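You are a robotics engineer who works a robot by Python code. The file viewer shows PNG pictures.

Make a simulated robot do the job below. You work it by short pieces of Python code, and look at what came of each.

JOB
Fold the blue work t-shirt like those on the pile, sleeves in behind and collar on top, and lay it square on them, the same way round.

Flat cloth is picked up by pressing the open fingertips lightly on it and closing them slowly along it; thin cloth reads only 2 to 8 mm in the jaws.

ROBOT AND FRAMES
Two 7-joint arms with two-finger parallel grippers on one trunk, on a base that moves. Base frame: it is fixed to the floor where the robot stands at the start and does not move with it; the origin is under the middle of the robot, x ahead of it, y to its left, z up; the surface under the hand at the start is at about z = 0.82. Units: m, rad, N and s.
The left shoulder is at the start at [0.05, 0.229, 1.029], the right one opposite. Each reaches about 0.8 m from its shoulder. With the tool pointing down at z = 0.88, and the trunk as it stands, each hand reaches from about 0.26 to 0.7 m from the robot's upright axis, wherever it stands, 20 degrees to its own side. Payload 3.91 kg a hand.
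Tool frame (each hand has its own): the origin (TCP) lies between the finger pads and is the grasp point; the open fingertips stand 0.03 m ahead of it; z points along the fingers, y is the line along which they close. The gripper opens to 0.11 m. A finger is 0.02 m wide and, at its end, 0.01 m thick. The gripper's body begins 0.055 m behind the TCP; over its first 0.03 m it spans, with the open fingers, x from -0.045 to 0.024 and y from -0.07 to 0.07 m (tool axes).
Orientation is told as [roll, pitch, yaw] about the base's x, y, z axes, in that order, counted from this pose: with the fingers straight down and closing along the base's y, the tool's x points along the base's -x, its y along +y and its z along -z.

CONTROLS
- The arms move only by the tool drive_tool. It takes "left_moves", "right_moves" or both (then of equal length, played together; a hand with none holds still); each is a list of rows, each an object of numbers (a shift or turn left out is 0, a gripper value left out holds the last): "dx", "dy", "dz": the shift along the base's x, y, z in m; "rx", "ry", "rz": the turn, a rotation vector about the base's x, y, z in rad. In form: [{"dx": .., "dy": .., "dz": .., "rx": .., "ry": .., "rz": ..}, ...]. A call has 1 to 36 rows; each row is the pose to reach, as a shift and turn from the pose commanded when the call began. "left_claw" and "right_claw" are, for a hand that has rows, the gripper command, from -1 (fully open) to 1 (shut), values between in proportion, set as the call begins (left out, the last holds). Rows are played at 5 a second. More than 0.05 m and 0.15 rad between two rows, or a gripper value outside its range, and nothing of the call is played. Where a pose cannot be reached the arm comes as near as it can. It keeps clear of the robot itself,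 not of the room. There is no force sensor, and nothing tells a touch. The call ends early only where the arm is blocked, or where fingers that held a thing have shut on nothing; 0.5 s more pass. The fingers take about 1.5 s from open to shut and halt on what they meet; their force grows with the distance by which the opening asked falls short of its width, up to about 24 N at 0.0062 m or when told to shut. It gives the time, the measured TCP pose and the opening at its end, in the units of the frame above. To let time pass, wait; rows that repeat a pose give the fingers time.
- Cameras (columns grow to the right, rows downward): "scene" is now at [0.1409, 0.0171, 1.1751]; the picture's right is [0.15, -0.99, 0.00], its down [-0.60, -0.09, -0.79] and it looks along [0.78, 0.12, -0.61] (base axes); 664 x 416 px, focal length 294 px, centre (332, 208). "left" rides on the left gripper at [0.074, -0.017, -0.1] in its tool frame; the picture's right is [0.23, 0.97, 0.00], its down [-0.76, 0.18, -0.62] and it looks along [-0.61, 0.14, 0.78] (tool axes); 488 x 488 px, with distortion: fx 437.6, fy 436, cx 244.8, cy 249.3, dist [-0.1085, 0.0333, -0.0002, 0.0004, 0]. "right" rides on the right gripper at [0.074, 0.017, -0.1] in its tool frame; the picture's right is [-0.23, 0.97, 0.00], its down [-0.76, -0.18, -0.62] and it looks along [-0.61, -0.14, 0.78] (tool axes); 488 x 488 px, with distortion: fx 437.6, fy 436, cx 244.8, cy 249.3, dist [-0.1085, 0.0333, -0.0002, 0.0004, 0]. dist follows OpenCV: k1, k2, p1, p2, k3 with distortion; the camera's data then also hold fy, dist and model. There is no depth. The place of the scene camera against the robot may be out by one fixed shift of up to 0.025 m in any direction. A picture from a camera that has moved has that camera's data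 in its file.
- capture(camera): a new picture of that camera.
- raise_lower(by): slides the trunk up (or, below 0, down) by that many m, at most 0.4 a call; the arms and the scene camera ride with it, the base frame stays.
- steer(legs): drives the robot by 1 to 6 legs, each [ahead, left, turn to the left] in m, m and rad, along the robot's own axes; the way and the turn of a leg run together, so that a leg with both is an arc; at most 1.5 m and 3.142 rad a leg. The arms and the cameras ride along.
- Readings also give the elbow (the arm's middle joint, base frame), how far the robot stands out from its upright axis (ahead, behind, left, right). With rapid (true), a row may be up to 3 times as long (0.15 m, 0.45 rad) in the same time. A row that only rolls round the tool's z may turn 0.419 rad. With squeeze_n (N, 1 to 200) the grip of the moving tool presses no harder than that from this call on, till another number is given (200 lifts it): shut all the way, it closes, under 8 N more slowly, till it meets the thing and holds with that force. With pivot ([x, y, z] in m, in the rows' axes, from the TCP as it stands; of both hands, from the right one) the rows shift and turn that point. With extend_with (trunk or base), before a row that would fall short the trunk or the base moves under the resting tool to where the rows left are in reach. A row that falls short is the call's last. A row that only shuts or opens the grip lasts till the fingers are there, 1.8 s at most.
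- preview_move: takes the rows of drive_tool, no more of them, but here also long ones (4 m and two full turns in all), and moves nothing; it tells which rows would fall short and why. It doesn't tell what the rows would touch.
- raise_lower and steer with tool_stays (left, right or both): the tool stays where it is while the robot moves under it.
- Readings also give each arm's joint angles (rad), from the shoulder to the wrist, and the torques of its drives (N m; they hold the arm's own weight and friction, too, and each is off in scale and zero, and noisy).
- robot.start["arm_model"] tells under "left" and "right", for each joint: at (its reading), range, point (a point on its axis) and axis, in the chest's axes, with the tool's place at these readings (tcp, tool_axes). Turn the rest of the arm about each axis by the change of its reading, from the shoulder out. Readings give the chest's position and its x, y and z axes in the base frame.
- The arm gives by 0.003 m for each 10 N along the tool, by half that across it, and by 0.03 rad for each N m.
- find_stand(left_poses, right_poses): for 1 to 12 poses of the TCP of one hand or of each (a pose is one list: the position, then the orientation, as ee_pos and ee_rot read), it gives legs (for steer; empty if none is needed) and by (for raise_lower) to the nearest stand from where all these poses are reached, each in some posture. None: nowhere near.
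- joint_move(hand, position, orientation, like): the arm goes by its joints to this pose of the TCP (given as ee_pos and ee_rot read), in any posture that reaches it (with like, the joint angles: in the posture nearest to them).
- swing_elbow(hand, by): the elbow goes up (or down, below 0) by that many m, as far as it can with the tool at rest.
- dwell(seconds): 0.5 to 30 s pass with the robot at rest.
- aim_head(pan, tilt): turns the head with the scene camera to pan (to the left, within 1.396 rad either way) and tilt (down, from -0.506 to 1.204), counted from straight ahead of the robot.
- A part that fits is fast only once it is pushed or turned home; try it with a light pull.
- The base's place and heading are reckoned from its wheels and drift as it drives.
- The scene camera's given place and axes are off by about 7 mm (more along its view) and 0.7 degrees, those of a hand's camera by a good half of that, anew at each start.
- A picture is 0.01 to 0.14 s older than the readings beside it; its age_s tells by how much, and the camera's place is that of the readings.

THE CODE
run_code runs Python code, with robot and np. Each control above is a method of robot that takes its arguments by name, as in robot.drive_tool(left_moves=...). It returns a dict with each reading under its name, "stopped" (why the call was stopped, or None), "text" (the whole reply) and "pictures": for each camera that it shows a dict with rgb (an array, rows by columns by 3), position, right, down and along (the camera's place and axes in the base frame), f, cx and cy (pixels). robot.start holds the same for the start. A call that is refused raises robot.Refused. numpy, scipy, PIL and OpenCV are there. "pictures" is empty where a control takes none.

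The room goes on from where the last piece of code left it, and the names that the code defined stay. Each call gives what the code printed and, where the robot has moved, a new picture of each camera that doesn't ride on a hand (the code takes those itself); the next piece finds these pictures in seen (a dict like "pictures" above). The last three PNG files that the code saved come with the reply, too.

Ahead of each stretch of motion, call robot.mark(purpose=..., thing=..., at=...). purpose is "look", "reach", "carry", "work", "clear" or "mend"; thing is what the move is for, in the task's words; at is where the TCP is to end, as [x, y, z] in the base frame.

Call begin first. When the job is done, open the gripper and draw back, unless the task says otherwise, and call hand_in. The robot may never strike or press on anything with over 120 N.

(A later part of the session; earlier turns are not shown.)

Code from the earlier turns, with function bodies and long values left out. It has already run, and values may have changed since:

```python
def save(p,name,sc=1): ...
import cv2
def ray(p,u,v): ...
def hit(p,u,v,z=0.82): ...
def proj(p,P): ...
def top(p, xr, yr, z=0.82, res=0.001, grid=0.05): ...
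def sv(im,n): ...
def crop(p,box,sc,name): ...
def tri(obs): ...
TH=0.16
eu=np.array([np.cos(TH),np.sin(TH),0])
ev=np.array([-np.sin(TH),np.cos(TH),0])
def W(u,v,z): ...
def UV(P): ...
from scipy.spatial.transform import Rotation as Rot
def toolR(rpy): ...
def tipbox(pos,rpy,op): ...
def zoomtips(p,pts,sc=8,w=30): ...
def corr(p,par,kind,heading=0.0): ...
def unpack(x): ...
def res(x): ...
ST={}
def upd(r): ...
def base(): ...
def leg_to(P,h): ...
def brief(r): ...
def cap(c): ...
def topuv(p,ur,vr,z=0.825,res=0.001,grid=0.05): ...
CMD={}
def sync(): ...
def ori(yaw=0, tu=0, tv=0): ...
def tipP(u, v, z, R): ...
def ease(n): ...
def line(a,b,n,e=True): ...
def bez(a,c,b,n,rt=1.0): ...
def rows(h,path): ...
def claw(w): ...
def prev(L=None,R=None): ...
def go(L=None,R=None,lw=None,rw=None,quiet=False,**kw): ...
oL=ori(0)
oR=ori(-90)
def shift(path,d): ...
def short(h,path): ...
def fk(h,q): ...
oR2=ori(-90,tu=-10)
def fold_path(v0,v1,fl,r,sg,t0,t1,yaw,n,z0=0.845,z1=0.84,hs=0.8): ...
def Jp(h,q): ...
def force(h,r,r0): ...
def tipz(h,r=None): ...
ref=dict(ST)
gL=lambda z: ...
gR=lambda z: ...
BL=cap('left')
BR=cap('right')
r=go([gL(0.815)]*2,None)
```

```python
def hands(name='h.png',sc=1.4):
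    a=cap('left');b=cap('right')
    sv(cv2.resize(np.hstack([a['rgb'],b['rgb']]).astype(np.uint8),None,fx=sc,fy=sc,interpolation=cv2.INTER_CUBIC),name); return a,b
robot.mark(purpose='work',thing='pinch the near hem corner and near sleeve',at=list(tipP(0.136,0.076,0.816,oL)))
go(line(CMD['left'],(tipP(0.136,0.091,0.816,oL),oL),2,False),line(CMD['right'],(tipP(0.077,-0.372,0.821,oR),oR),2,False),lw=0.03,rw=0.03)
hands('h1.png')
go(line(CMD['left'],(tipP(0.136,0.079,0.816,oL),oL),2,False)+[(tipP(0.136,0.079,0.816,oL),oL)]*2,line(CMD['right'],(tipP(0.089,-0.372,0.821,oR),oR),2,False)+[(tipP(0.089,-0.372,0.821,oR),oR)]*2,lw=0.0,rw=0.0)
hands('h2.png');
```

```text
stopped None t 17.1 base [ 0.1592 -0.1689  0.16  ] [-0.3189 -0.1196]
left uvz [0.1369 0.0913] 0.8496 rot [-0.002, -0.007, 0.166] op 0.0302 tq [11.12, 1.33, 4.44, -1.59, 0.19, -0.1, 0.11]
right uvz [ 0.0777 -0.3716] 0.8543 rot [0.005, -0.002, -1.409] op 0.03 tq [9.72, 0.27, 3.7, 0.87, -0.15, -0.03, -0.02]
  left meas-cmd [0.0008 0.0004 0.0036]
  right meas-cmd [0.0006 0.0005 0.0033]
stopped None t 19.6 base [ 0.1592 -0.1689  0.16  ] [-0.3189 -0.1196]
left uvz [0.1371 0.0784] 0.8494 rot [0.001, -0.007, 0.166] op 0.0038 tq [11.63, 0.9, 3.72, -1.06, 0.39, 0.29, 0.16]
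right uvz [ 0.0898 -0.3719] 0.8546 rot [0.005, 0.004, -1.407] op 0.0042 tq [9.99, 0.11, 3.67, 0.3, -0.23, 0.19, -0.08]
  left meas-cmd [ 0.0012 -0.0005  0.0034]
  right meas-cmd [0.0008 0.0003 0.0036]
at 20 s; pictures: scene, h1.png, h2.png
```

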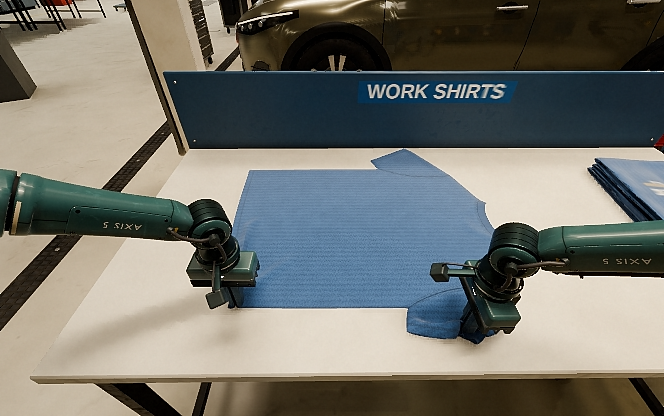

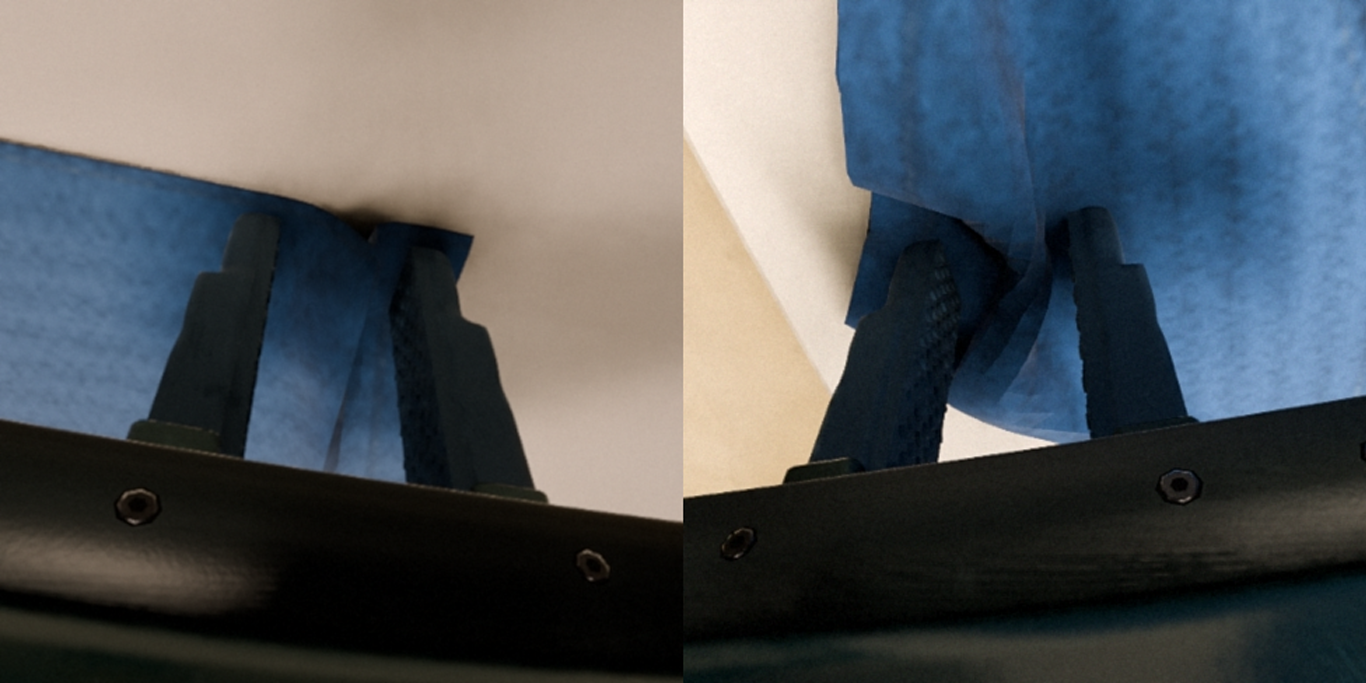

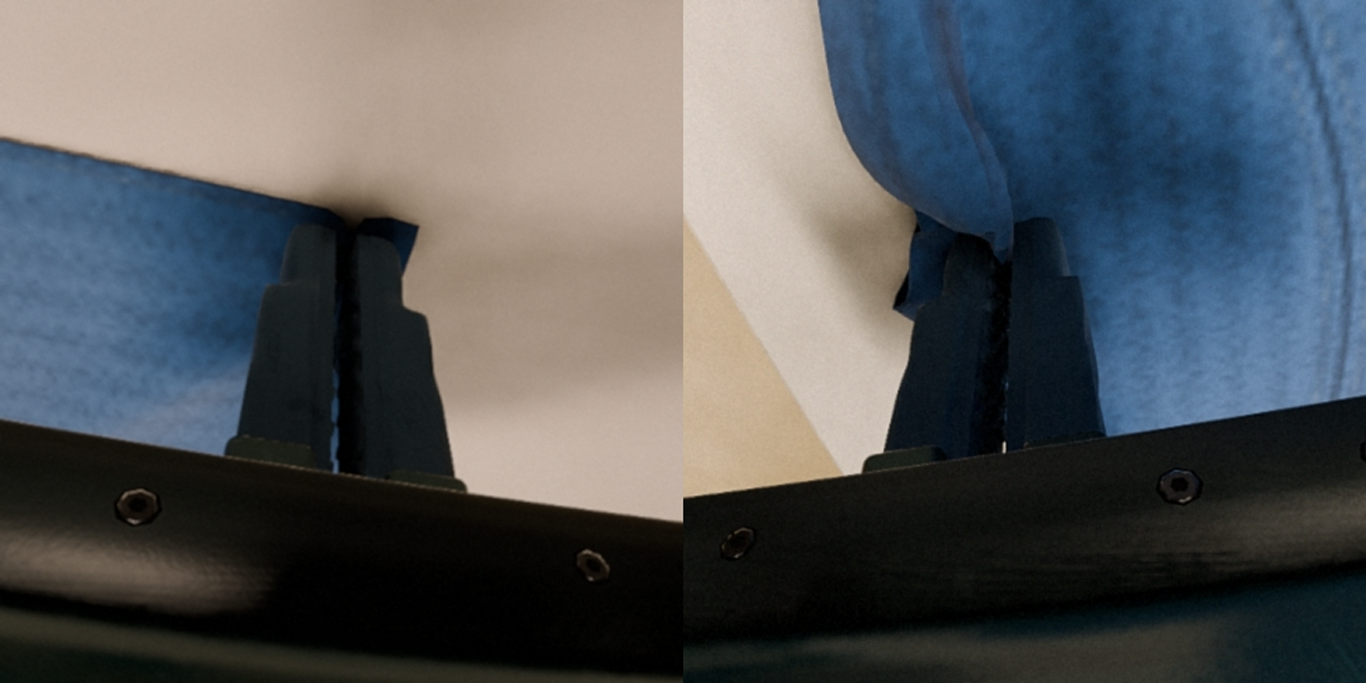

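```python
robot.mark(purpose='work',thing='draw the blue t-shirt nearer',at=list(tipP(-0.064,0.079,0.835,oL)))
l1=(tipP(0.132,0.079,0.833,oL),oL); r1=(tipP(0.085,-0.372,0.838,oR),oR)
dL=(tipP(-0.064,0.079,0.835,oL),oL); dR=(tipP(-0.111,-0.372,0.84,oR2),oR2)
PLp=[l1]+line(l1,dL,12); PRp=[r1]+line(r1,dR,12)
prev(PLp,PRp)
go(PLp,PRp)
hands()
A1=cap('scene'); sv(topuv(A1,(-0.2,0.75),(-0.75,0.45),z=0.823),'t0.png')
```

```text
every row is in reach
stopped None t 22.8 base [ 0.1592 -0.1689  0.16  ] [-0.3189 -0.1196]
left uvz [-0.0638  0.0787] 0.867 rot [0.0, 0.0, 0.164] op 0.0036 tq [8.0, 1.13, 3.76, 0.65, 0.2, 0.13, 0.01]
right uvz [-0.1052 -0.3726] 0.8713 rot [-0.171, 0.002, -1.41] op 0.0042 tq [6.52, 0.46, 3.29, 3.32, 0.17, 0.17, -0.07]
  left meas-cmd [ 0.0003 -0.0003  0.002 ]
  right meas-cmd [ 0.0007 -0.0005  0.0018]
at 24 s; pictures: scene, h.png, t0.png
```

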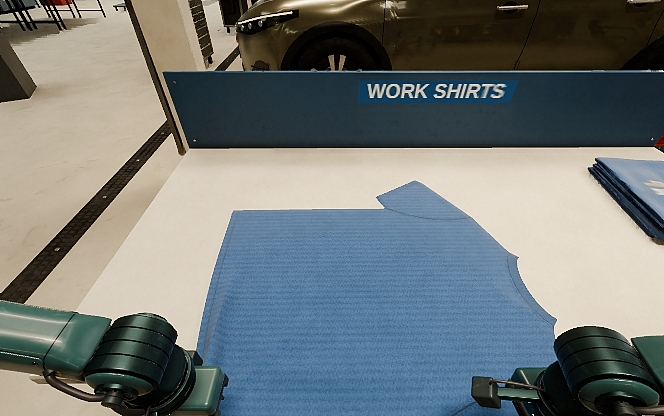

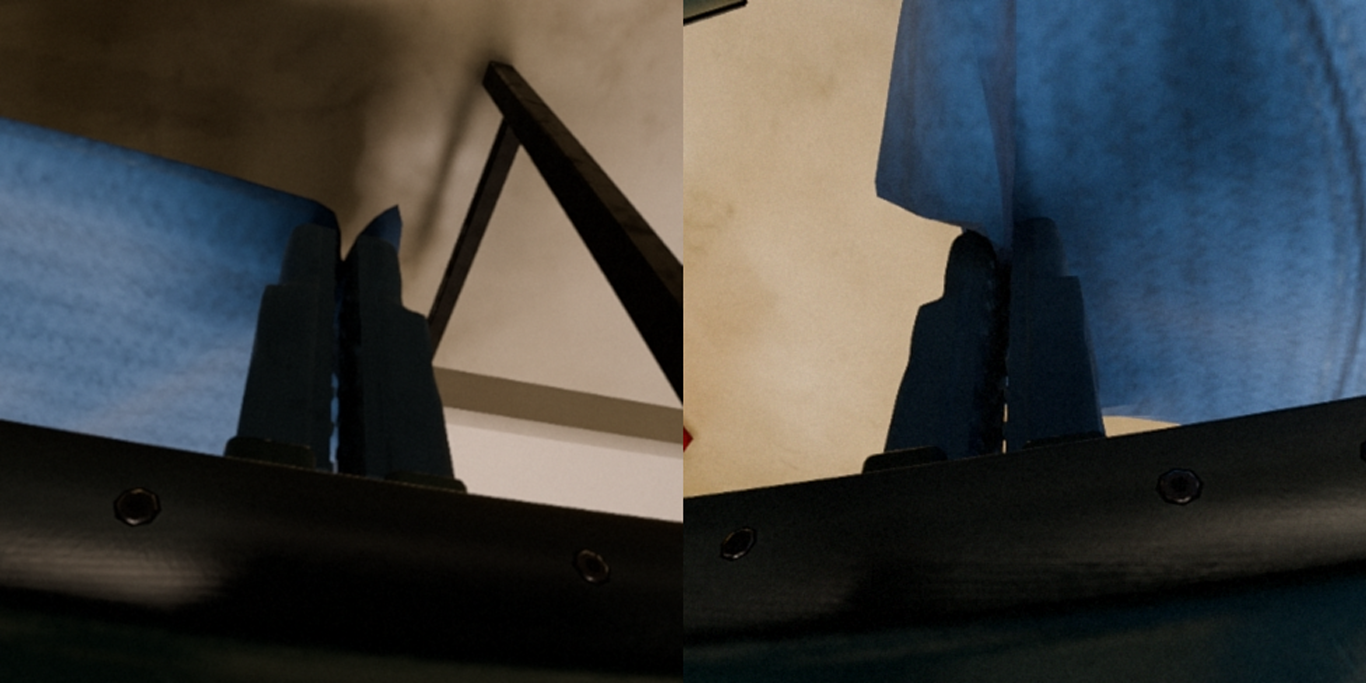

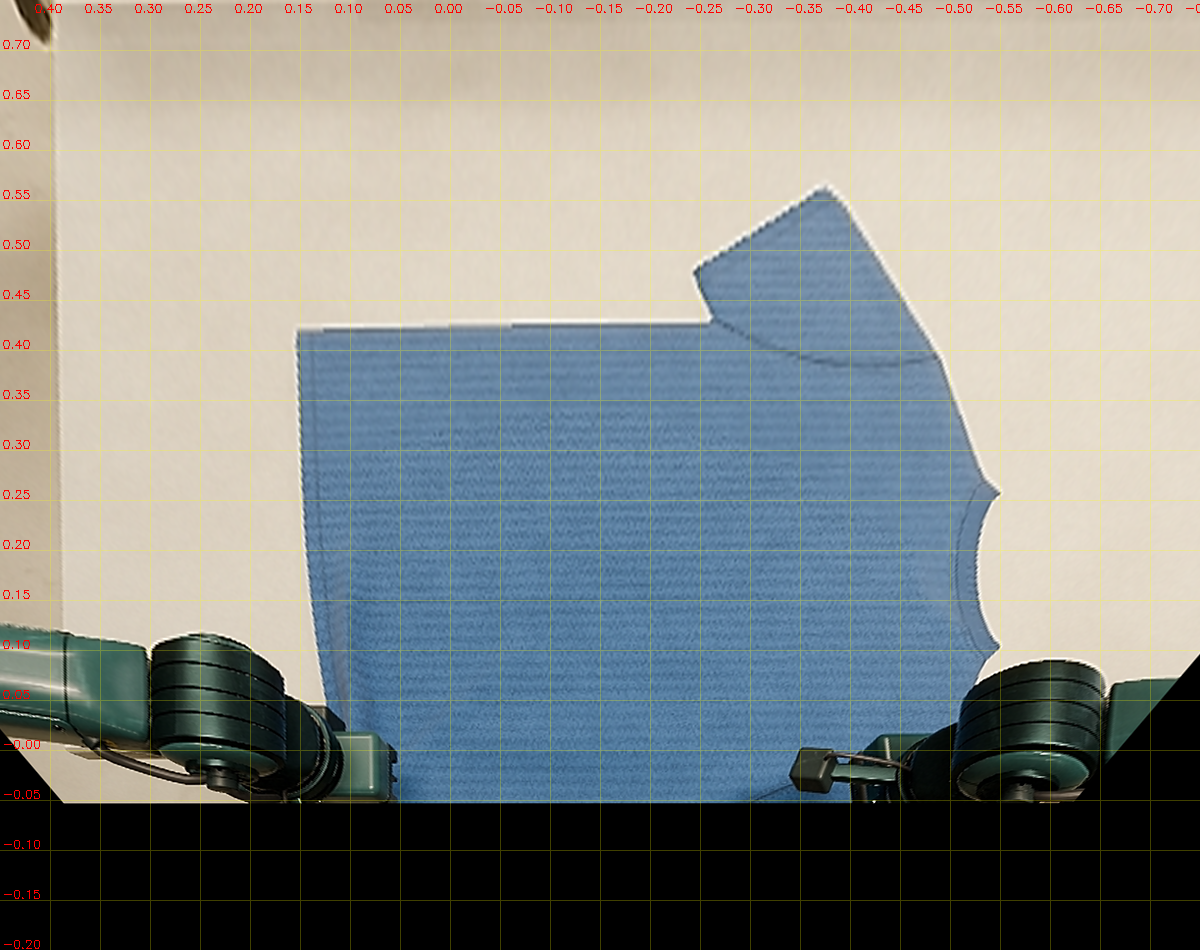

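```python
def arc(u0,u1,v0,v1,z0,z1,h,t0,t1,yaw,n):
    out=[]
    for t in ease(n):
        a=np.pi*t; R=ori(yaw,tu=t0+(t1-t0)*t); s_=(1-np.cos(a))/2
        out.append((tipP(u0+(u1-u0)*s_,v0+(v1-v0)*t,z0+(z1-z0)*t+h*np.sin(a),R),R))
    return out
PLp=arc(-0.064,0.123,0.079,0.079,0.835,0.834,0.075,0,-45,0,20)
PRp=arc(-0.111,0.180,-0.372,-0.372,0.84,0.839,0.115,-10,-25,-90,20)
prev(PLp,PRp)
robot.mark(purpose='work',thing='fold the near side and sleeve in',at=list(PLp[-1][0]))
go(PLp,PRp)
hands()
A1=cap('scene'); sv(topuv(A1,(-0.1,0.65),(-0.7,0.3),z=0.823),'t0.png')
```

```text
every row is in reach
stopped None t 27.9 base [ 0.1592 -0.1689  0.16  ] [-0.3189 -0.1196]
left uvz [0.1449 0.079 ] 0.8569 rot [-0.003, 0.782, 0.159] op 0.0036 tq [16.2, 1.64, 2.39, -2.17, 0.15, 0.62, 0.16]
right uvz [ 0.1928 -0.3726] 0.867 rot [-0.431, 0.002, -1.414] op 0.0042 tq [16.23, 0.17, 3.61, -0.04, 0.0, 0.38, -0.04]
  left meas-cmd [0.0007 0.0001 0.0017]
  right meas-cmd [ 0.0002 -0.0005  0.0008]
at 28 s; pictures: scene, h.png, t0.png
```

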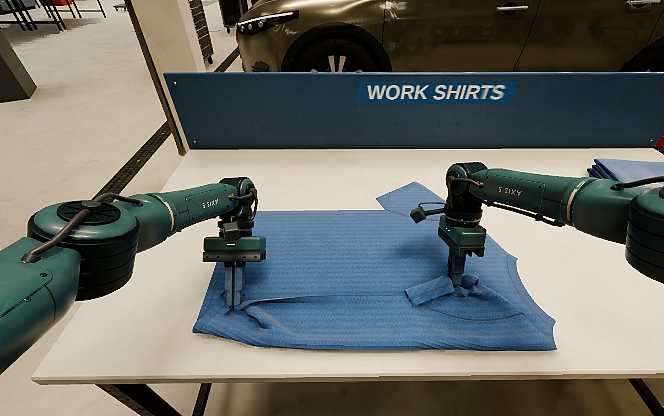

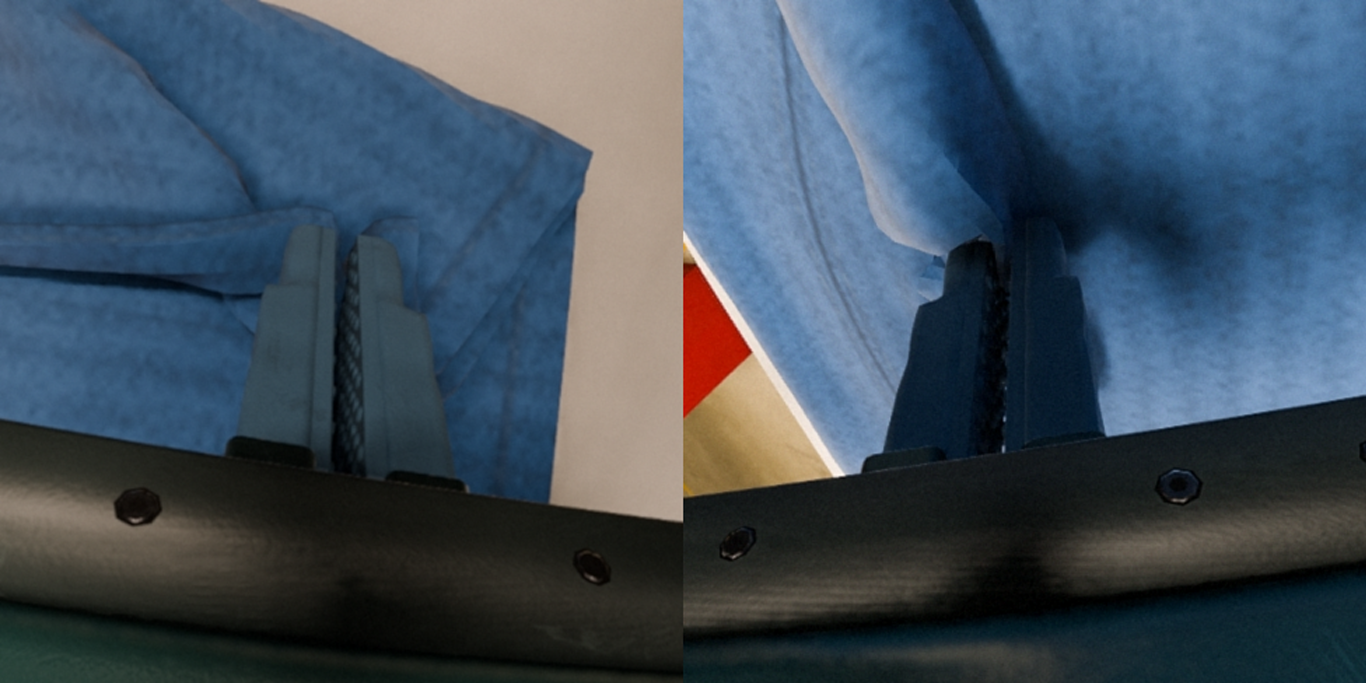

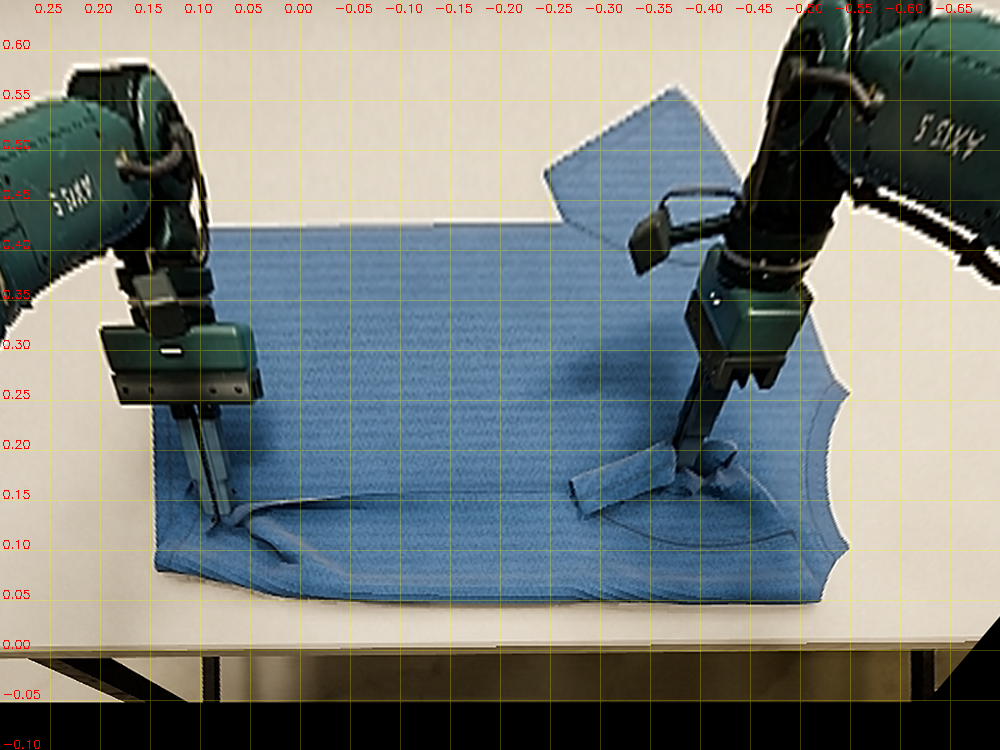

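```python
robot.mark(purpose='clear',thing='near flap of the blue t-shirt',at=list(tipP(0.17,0.11,0.93,ori(90))))
cl,cr=CMD['left'],CMD['right']
l1=(cl[0]+0.008*eu+0.012*ev+[0,0,0.002],cl[1]); r1=(cr[0]+0.012*eu+[0,0,0.004],cr[1])
go(line(cl,l1,3,False),line(cr,r1,3,False),lw=0.036,rw=0.036)
oL=ori(90)
l2=(tipP(0.20,0.13,0.92,oL),oL); r2=(tipP(0.27,-0.372,0.92,oR),oR)
PLp=bez(l1,l1[0]+0.05*eu+[0,0,0.07],l2,14); PRp=bez(r1,r1[0]+0.04*eu+[0,0,0.07],r2,14)
# keep the left hand's turn for after it is clear
rv=(l2[1]*l1[1].inv()).as_rotvec(); tt=np.r_[0,0,np.arange(1,16)/15]
PLp=[(p,Rot.from_rotvec(rv*t)*l1[1]) for (p,_),t in zip(bez(l1,l1[0]+0.05*eu+[0,0,0.07],l2,17),tt)]
PRp=bez(r1,r1[0]+0.04*eu+[0,0,0.07],r2,17)
prev(PLp,PRp)
go(PLp,PRp)
hands()
A1=cap('scene'); sv(topuv(A1,(-0.1,0.65),(-0.7,0.3),z=0.823),'t0.png')
```

```text
stopped None t 29.5 base [ 0.1592 -0.1689  0.16  ] [-0.3189 -0.1196]
left uvz [0.1529 0.0906] 0.8588 rot [-0.003, 0.782, 0.161] op 0.0357 tq [16.91, 1.53, 1.89, -2.95, 0.18, 0.84, 0.14]
right uvz [ 0.2055 -0.3724] 0.8715 rot [-0.438, 0.002, -1.412] op 0.0361 tq [16.85, 0.44, 3.24, -0.44, 0.05, 0.45, -0.08]
  left meas-cmd [ 0.0007 -0.0003  0.0016]
  right meas-cmd [ 0.0009 -0.0003  0.0013]
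every row is in reach
stopped None t 33.4 base [ 0.1592 -0.1689  0.16  ] [-0.3189 -0.1196]
left uvz [0.2012 0.1296] 0.9506 rot [-0.002, 0.002, 1.733] op 0.0357 tq [14.31, -0.32, 6.11, -2.51, 0.18, 0.1, 0.15]
right uvz [ 0.2704 -0.3723] 0.9509 rot [0.0, -0.003, -1.412] op 0.0361 tq [16.14, 0.3, 4.87, -1.02, -0.09, 0.06, -0.04]
  left meas-cmd [ 0.0013 -0.0002  0.0006]
  right meas-cmd [ 0.0005 -0.0003  0.0009]
at 33 s; pictures: scene, h.png, t0.png
```

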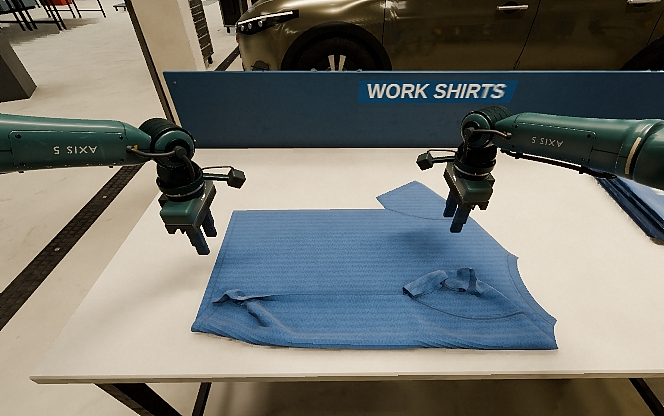

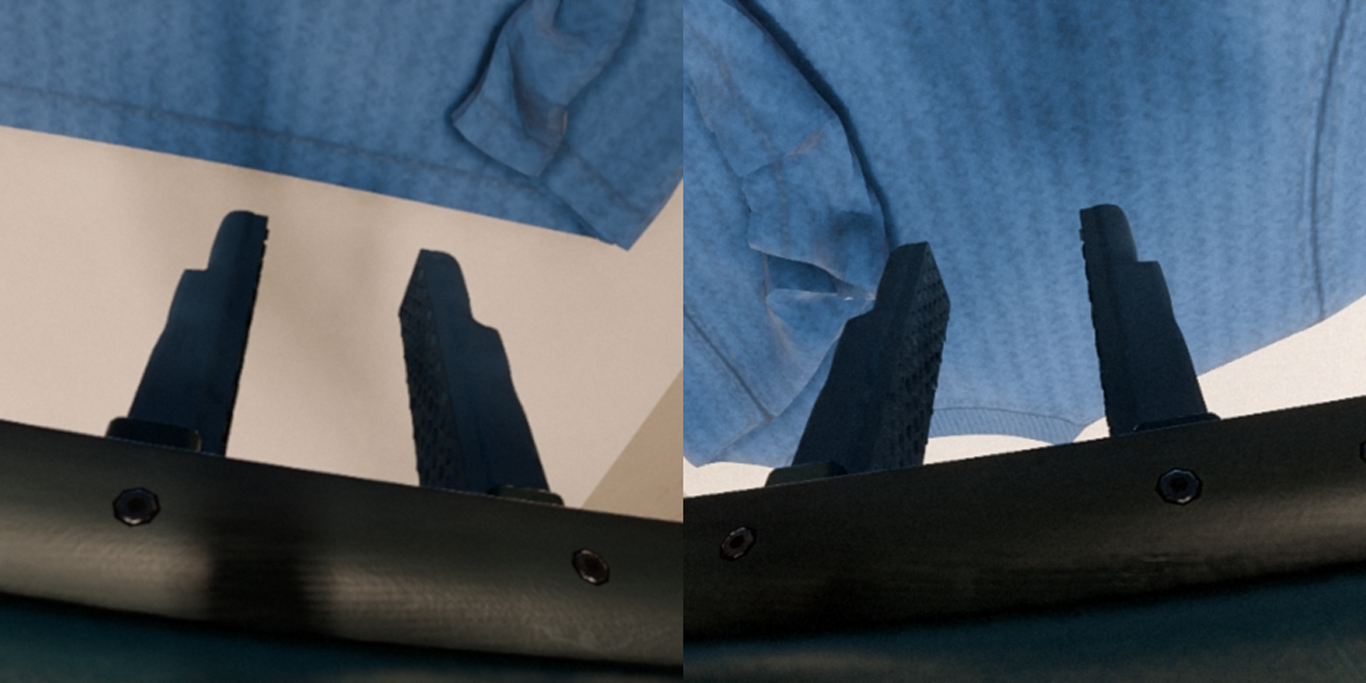

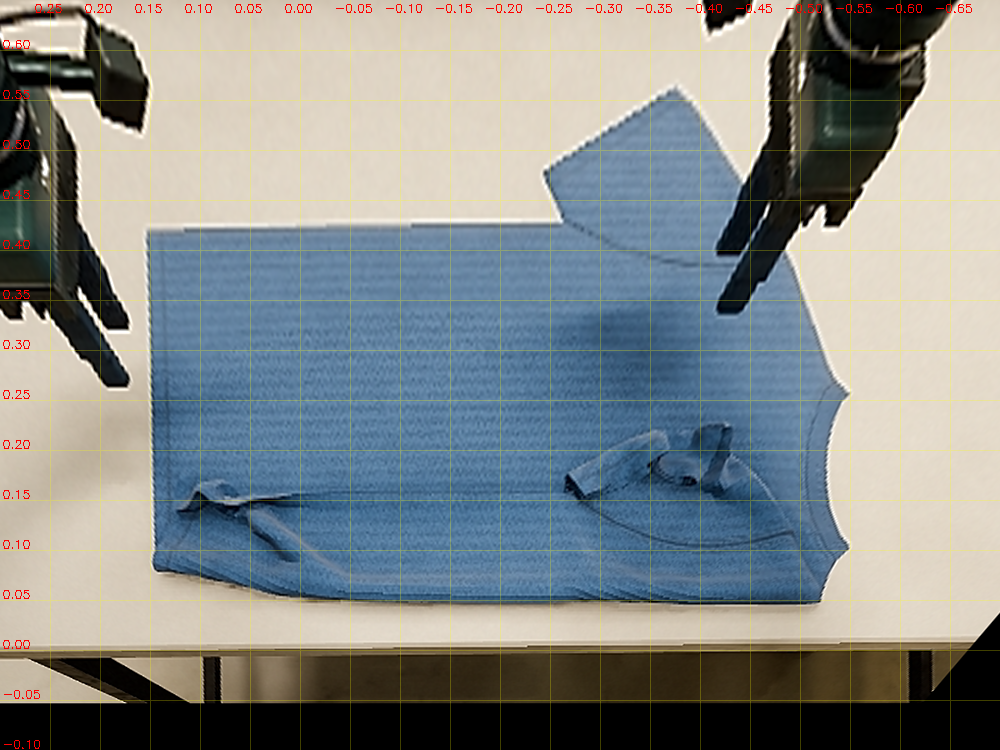

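```python
crop(A1,(180,270,330,360),7,'c.png'); crop(A1,(390,250,570,360),6,'d.png')
```

```text
at 33 s; pictures: c.png, d.png
```

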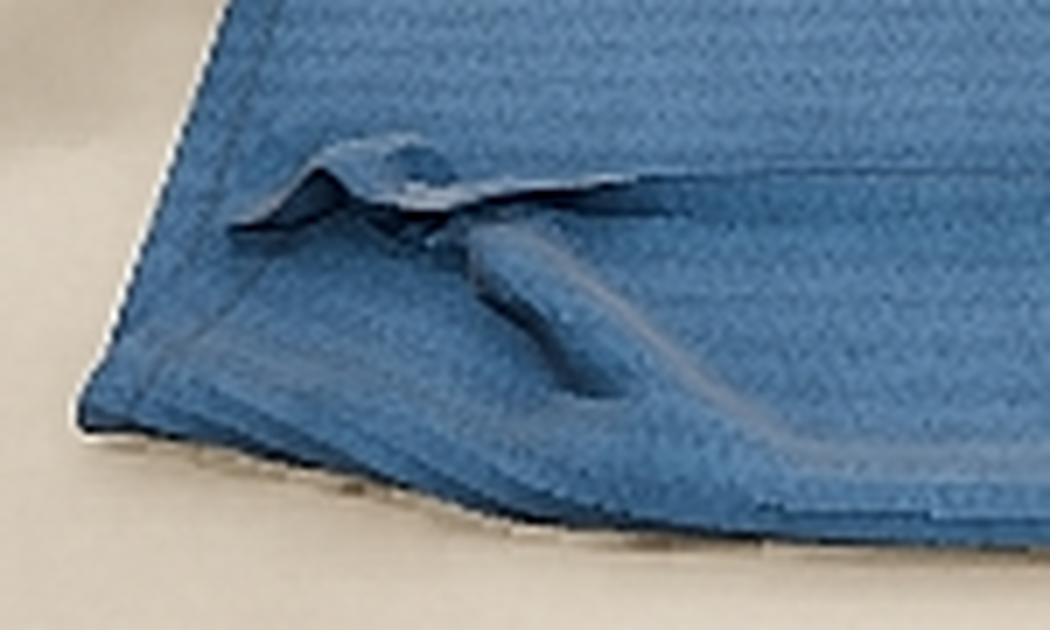

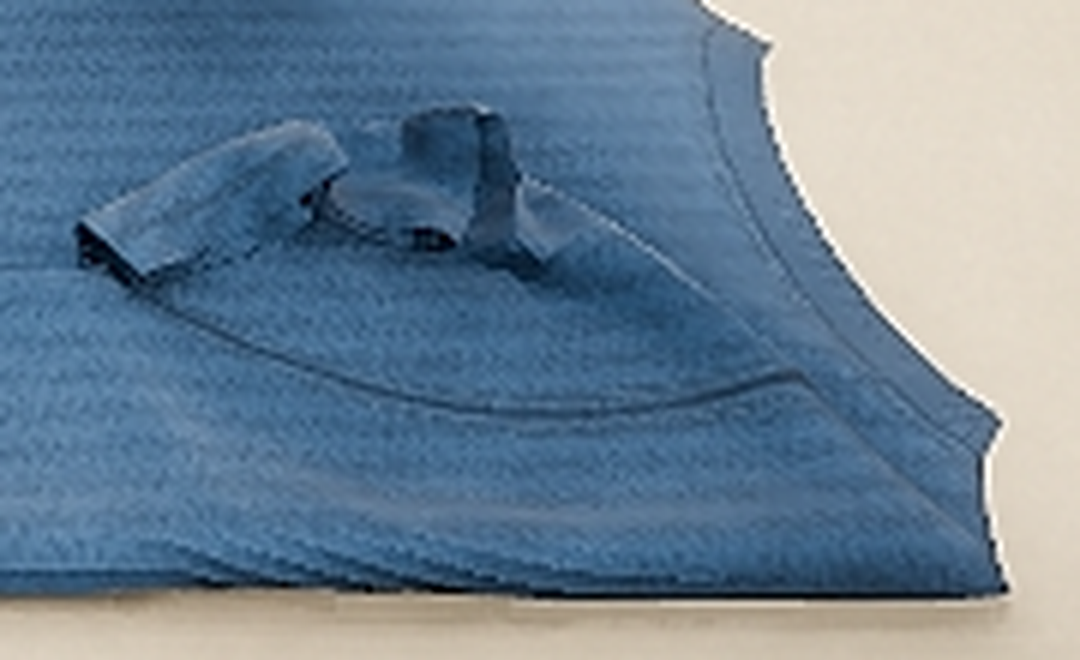

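```python
HL=cap('left');HR=cap('right')
def gam(im,g=0.7): return (255*(np.asarray(im)/255.)**g).astype(np.uint8)
sv(np.hstack([topuv(HL,(0.03,0.28),(-0.05,0.2),z=0.828,res=0.0004,grid=0.02),topuv(HR,(0.03,0.28),(-0.53,-0.25),z=0.832,res=0.0004,grid=0.02)]),'t1.png')
sv(np.hstack([topuv(A1,(0.03,0.28),(-0.05,0.2),z=0.828,res=0.0004,grid=0.02),topuv(A1,(0.03,0.28),(-0.53,-0.25),z=0.832,res=0.0004,grid=0.02)]),'t2.png')
```

```text
at 33 s; pictures: t1.png, t2.png
```

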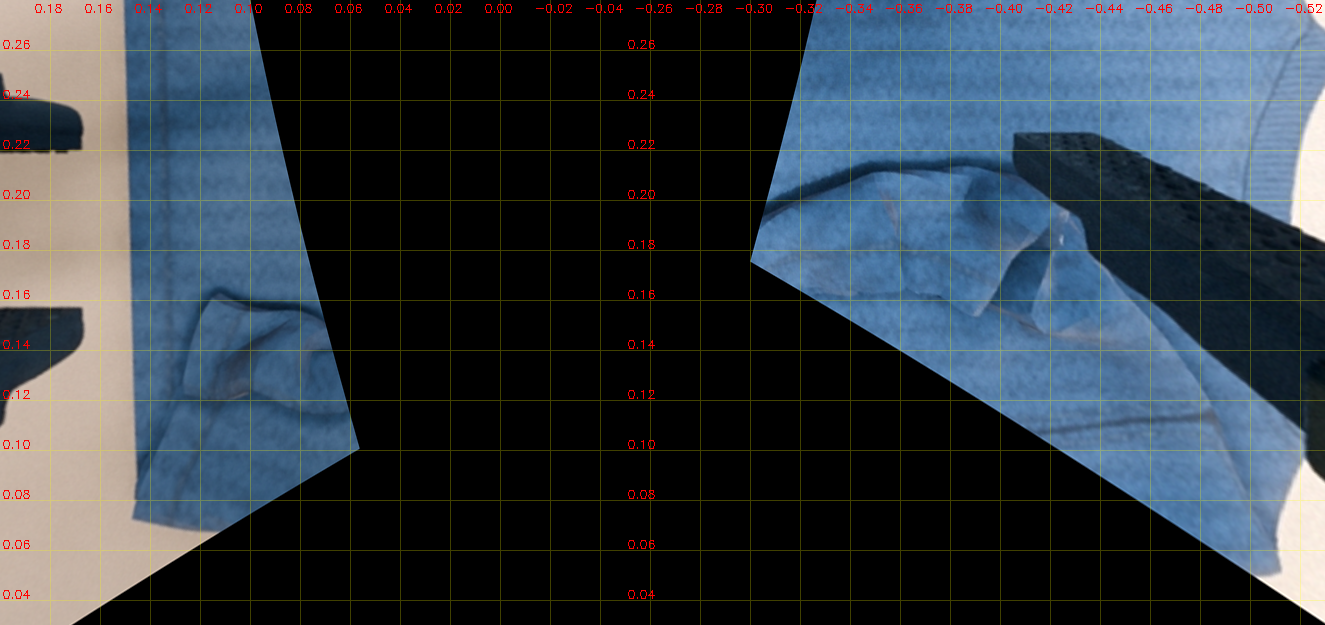

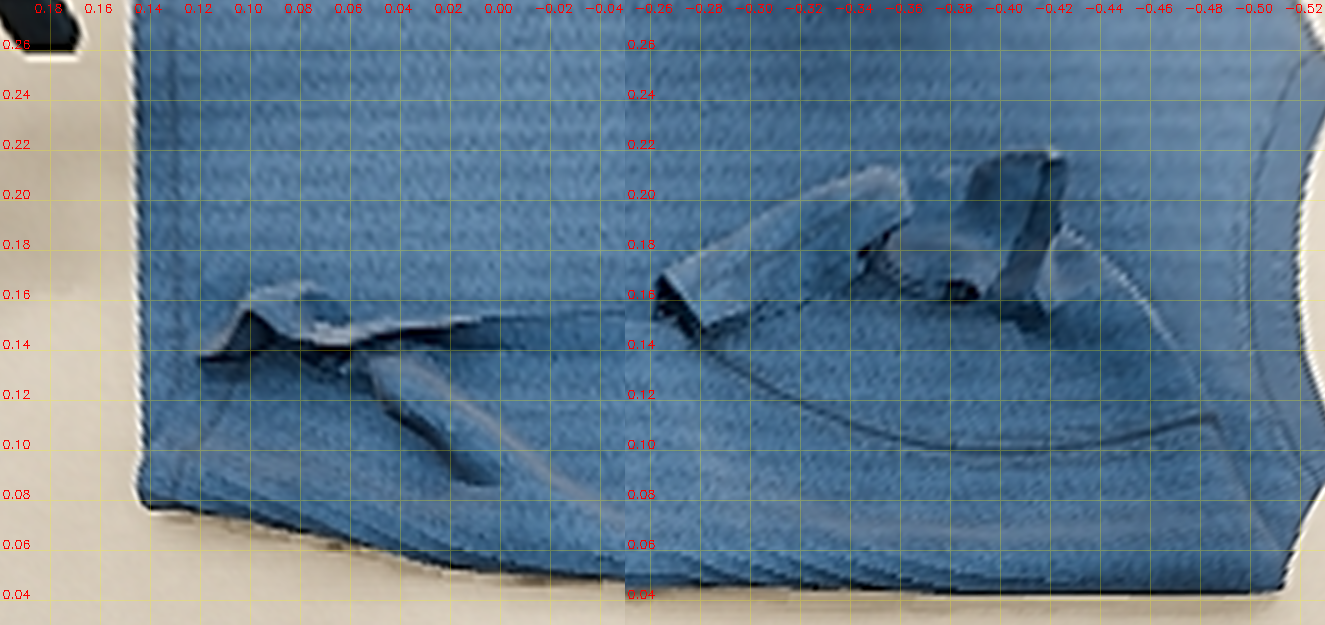

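```python
robot.mark(purpose='work',thing='smooth the near sleeve and hem corner flat',at=list(tipP(0.24,-0.39,0.831,oR)))
l1=(tipP(0.100,0.105,0.8285,oL),oL); r1=(tipP(0.120,-0.40,0.831,oR),oR)
l2=(tipP(0.165,0.108,0.827,oL),oL); r2=(tipP(0.215,-0.392,0.831,oR),oR)
PLp=bez(CMD['left'],l1[0]-0.02*eu+[0,0,0.07],l1,9)+line(l1,l2,7)
PRp=bez(CMD['right'],r1[0]-0.03*eu+[0,0,0.07],r1,9)+line(r1,r2,7)
go(PLp,PRp,lw=0.013,rw=0.013)
HL,HR=hands()
A1=cap('scene'); sv(topuv(A1,(-0.05,0.45),(-0.65,0.25),z=0.826,res=0.0007),'t0.png')
```

```text
stopped None t 36.9 base [ 0.1592 -0.1689  0.16  ] [-0.3189 -0.1196]
left uvz [0.1668 0.1074] 0.8578 rot [-0.002, 0.002, 1.731] op 0.0127 tq [14.11, 0.86, 6.1, -1.59, 0.01, 0.07, 0.2]
right uvz [ 0.2148 -0.3925] 0.8619 rot [0.002, 0.006, -1.41] op 0.0131 tq [14.66, -0.06, 5.14, -0.73, -0.13, -0.04, -0.11]
  left meas-cmd [ 0.0019 -0.0003  0.0008]
  right meas-cmd [-0.0001 -0.0006  0.0009]
at 37 s; pictures: scene, h.png, t0.png
```

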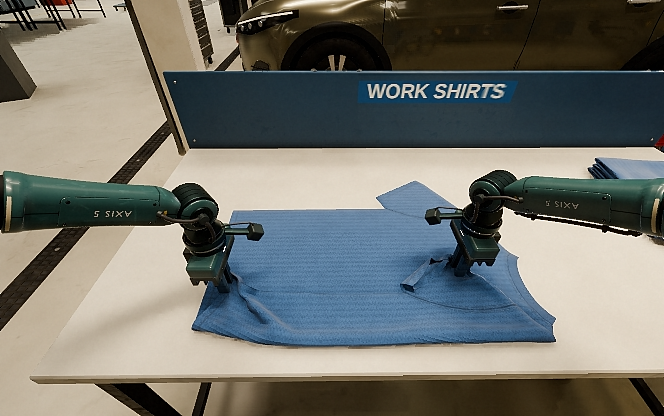

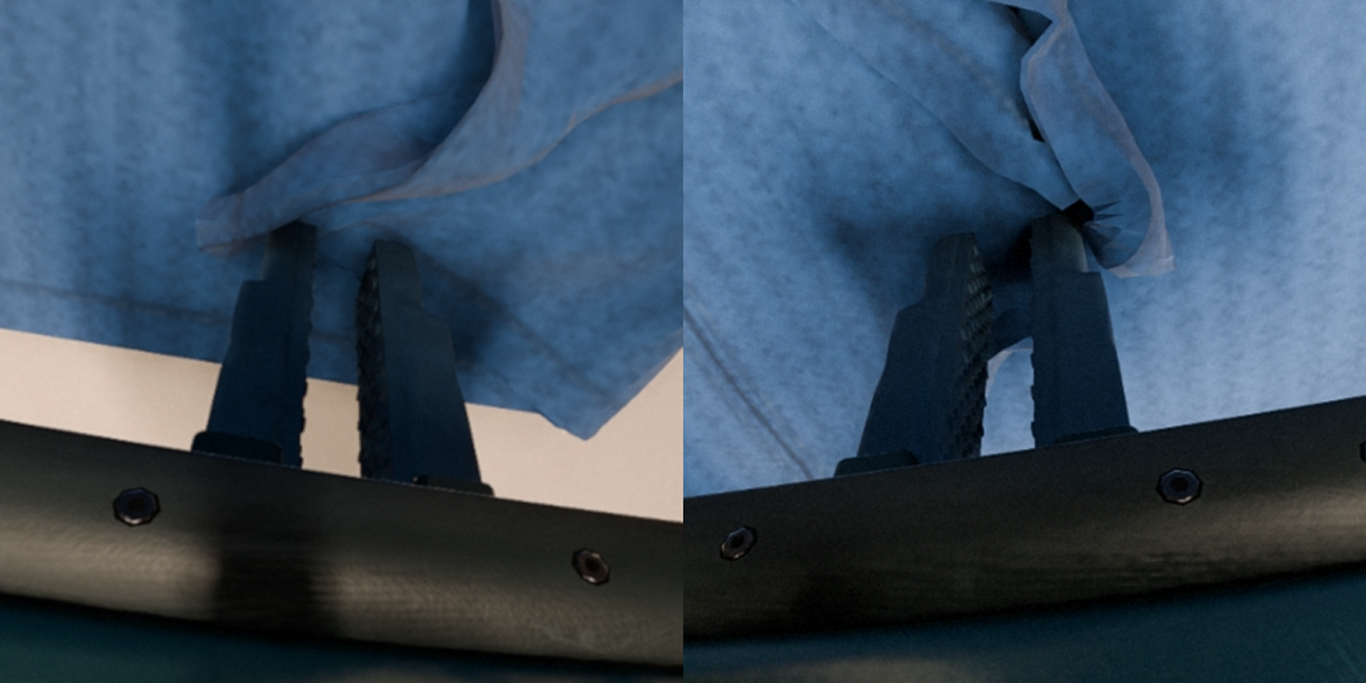

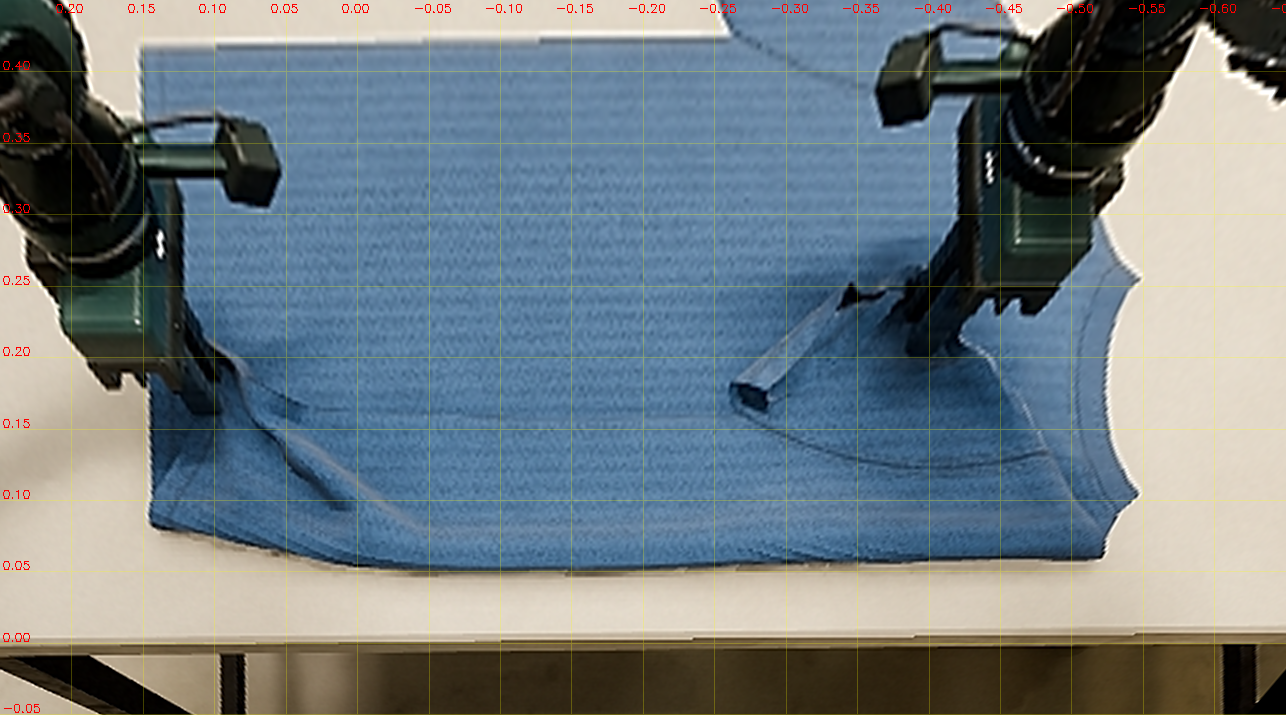

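```python
l1=(tipP(0.18,0.108,0.832,oL),oL); r1=(tipP(0.222,-0.388,0.838,oR),oR)
l2=(tipP(0.205,0.11,0.838,oL),oL); r2=(tipP(0.25,-0.38,0.843,oR),oR)
l3=(tipP(0.25,0.132,0.90,oL),oL); r3=(tipP(0.295,-0.372,0.90,oR),oR)
PLp=line(CMD['left'],l1,2,False)+line(l1,l2,2,False)+bez(l2,l2[0]+0.035*eu+[0,0,0.008],l3,4)
PRp=line(CMD['right'],r1,2,False)+line(r1,r2,2,False)+bez(r2,r2[0]+0.035*eu+[0,0,0.008],r3,4)
go(PLp,PRp)
HL,HR=hands()
A1=cap('scene'); sv(topuv(A1,(-0.05,0.6),(-0.65,0.25),z=0.826,res=0.0007),'t0.png')
```

```text
stopped None t 39.2 base [ 0.1592 -0.1689  0.16  ] [-0.3189 -0.1196]
left uvz [0.2517 0.1319] 0.9309 rot [-0.002, 0.002, 1.733] op 0.0127 tq [16.65, 0.47, 5.5, -2.4, -0.02, 0.12, 0.19]
right uvz [ 0.2957 -0.373 ] 0.9315 rot [0.0, -0.001, -1.41] op 0.0131 tq [16.99, -0.3, 3.91, -0.74, -0.05, -0.03, -0.05]
  left meas-cmd [0.0017 0.0002 0.0009]
  right meas-cmd [ 0.0008 -0.0009  0.0015]
at 39 s; pictures: scene, h.png, t0.png
```

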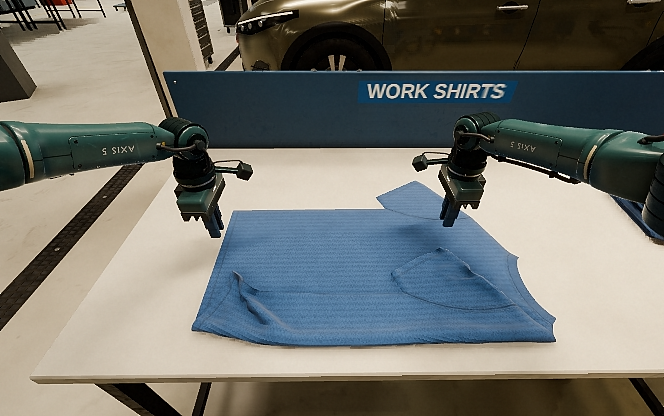

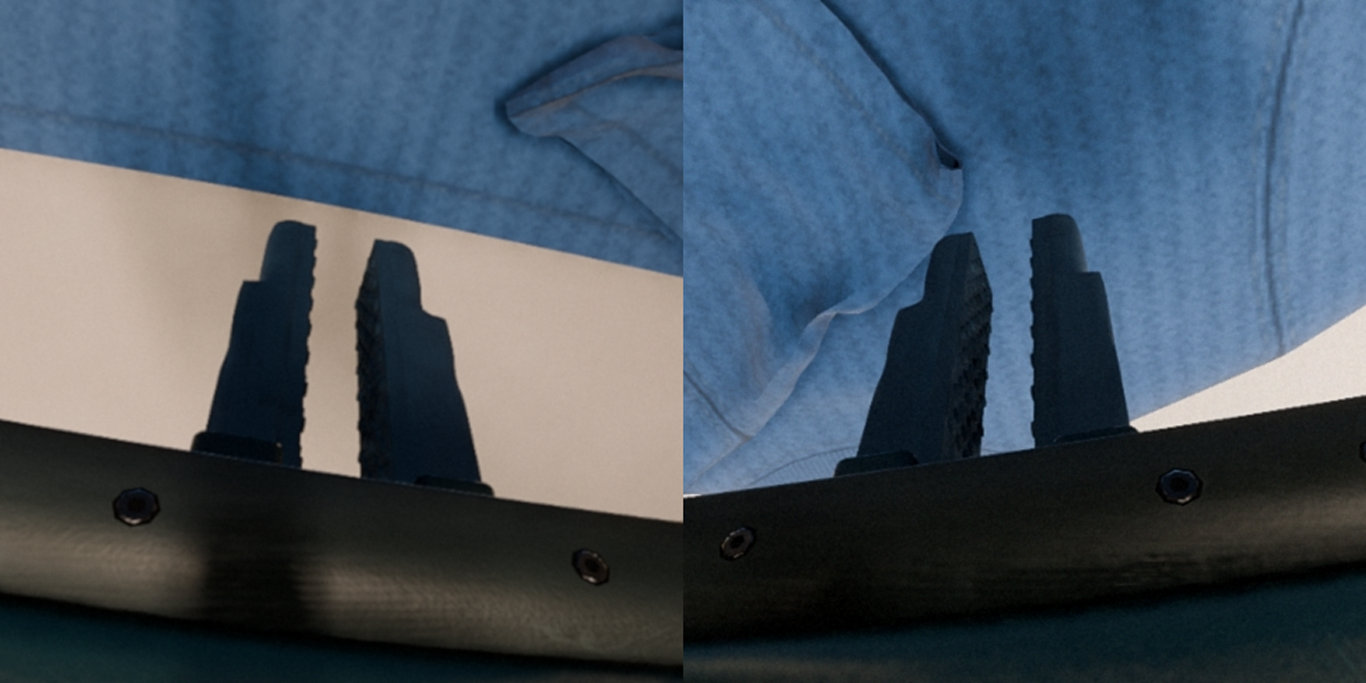

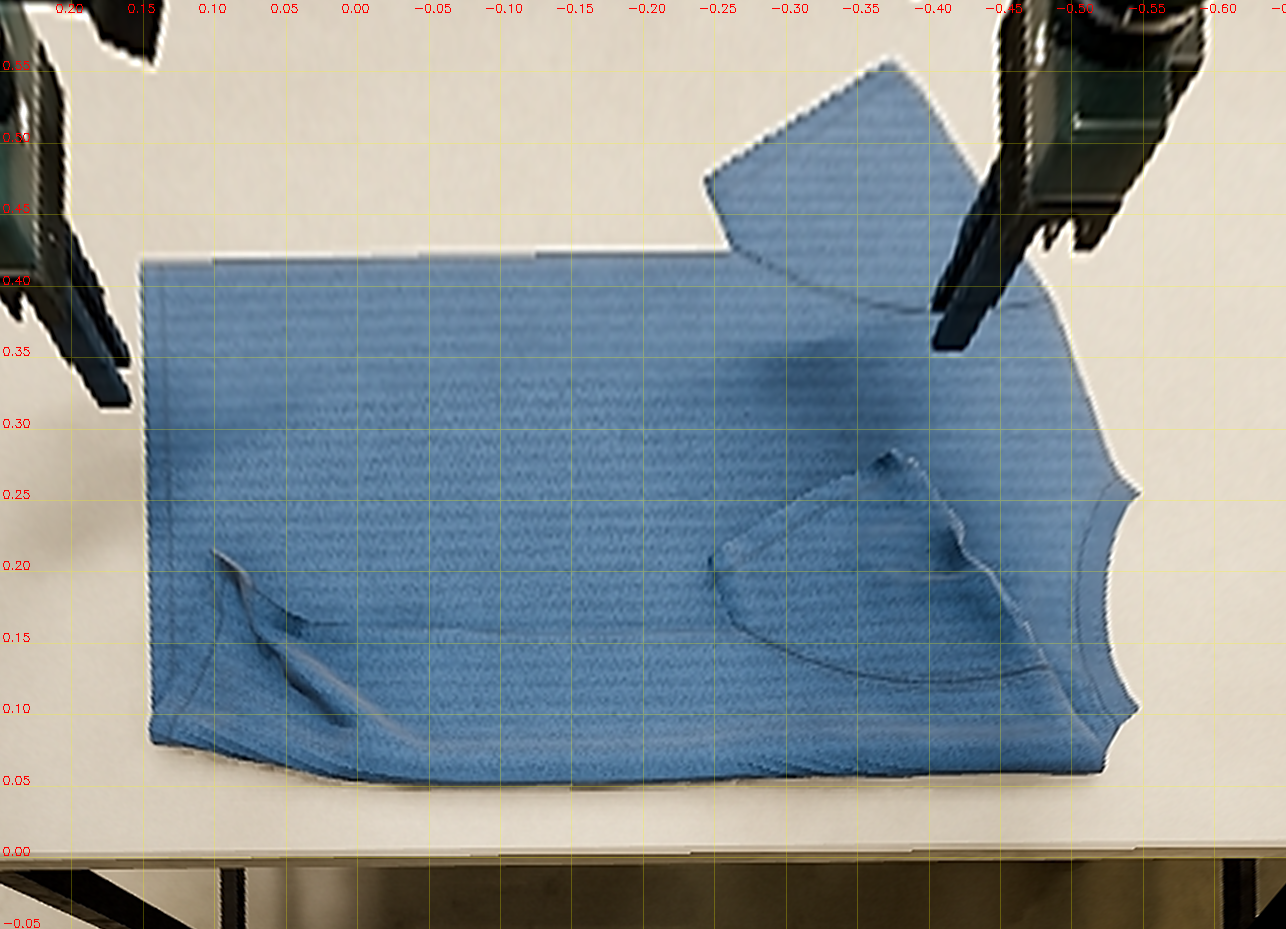

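```python
def pose(P): return list(map(float,P[0]))+list(map(float,P[1].as_euler('xyz')))
def stand(L=None,R=None):
    kw={}
    if L: kw['left_poses']=[pose(p) for p in L]
    if R: kw['right_poses']=[pose(p) for p in R]
    r=robot.find_stand(**kw)
    if r['legs'] is None: return None
    x,y,t=base()
    for a,b,c in r['legs']:
        x+=a*np.cos(t)-b*np.sin(t); y+=a*np.sin(t)+b*np.cos(t); t+=c
    return UV([x,y]).round(3),round(np.degrees(t-TH)),r['by']
for du in (-0.05,0,0.03,0.06,0.1):
    print(du,stand([(tipP(0.405+du,0.135,0.82,oL),oL)],[(tipP(0.527+du,-0.372,0.82,oR),oR)]))
for du in (0,0.05,0.1,0.15,0.2,0.25):
    print('R only',du,stand(None,[(tipP(0.527+du,-0.372,0.82,oR),oR)]))
# preview as if from another stand
def asif(path,u,v,hd,dz):
    x,y,t=base(); B=W(u,v,0); Rz=Rot.from_euler('z',t-(TH+np.radians(hd)))
    return [(Rz.apply(p-B)+[x,y,-dz],Rz*r) for p,r in path]
FL=[(tipP(0.405,0.135,0.82,oL),oL)]+arc(0.39,0.27,.135,.135,0.83,0.835,0.045,0,20,90,8)
FR=[(tipP(0.528,-0.372,0.82,oR),oR)]+arc(0.51,0.158,-.372,-.372,0.83,0.84,0.13,0,0,-90,12)+[(tipP(0.12,-0.372,0.85,oR),oR)]
for u in (-0.17,-0.155):
  for hd in (12,15):
    for dz in (0,-0.05,-0.1):
        print(u,hd,dz,short('left',asif(FL,u,-0.13,hd,dz))[:95],'|',short('right',asif(FR,u,-0.13,hd,dz))[:110])
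```

```text
-0.05 (array([-0.169, -0.12 ]), 15, -0.2)
0 None
0.03 None
0.06 None
0.1 None
R only 0 (array([-0.169, -0.345]), 90, -0.3)
R only 0.05 (array([-0.169, -0.345]), 90, -0.3)
R only 0.1 None
R only 0.15 None
R only 0.2 None
R only 0.25 None
-0.17 12 0 every row is in reach | right hand would fall short: row 1 (row 1: joint 4 at its end (1 is at the shoulder); short by 0.052 m and 0.0
-0.17 12 -0.05 every row is in reach | right hand would fall short: row 1 (row 1: joint 4 at its end (1 is at the shoulder); short by 0.023 m and 0.0
-0.17 12 -0.1 every row is in reach | right hand would fall short: row 14 (row 14: joint 4 at its end (1 is at the shoulder); short by 0.02 m and 0.
-0.17 15 0 left hand would fall short: row 1 (row 1: the arm is stretched; short by 0.014 m and 0.017 rad; | right hand would fall short: row 1 (row 1: the arm is stretched; short by 0.033 m and 0.052 rad; another postu
-0.17 15 -0.05 every row is in reach | right hand would fall short: row 14 (row 14: joint 4 at its end (1 is at the shoulder); short by 0.011 m and 0
-0.17 15 -0.1 every row is in reach | right hand would fall short: row 14 (row 14: joint 4 at its end (1 is at the shoulder); short by 0.031 m and 0
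-0.155 12 0 every row is in reach | right hand would fall short: row 1 (row 1: the arm is stretched; short by 0.021 m and 0.035 rad; another postu
-0.155 12 -0.05 every row is in reach | right hand would fall short: row 14 (row 14: joint 4 at its end (1 is at the shoulder); short by 0.015 m and 0
-0.155 12 -0.1 every row is in reach | right hand would fall short: row 14 (row 14: joint 4 at its end (1 is at the shoulder); short by 0.035 m and 0
-0.155 15 0 every row is in reach | every row is in reach
-0.155 15 -0.05 every row is in reach | right hand would fall short: row 14 (row 14: joint 4 at its end (1 is at the shoulder); short by 0.024 m and 0
-0.155 15 -0.1 every row is in reach | right hand would fall short: row 12, 13, 14 (row 12: joint 4 at its end (1 is at the shoulder); short by 0.029
at 39 s; pictures: scene
```

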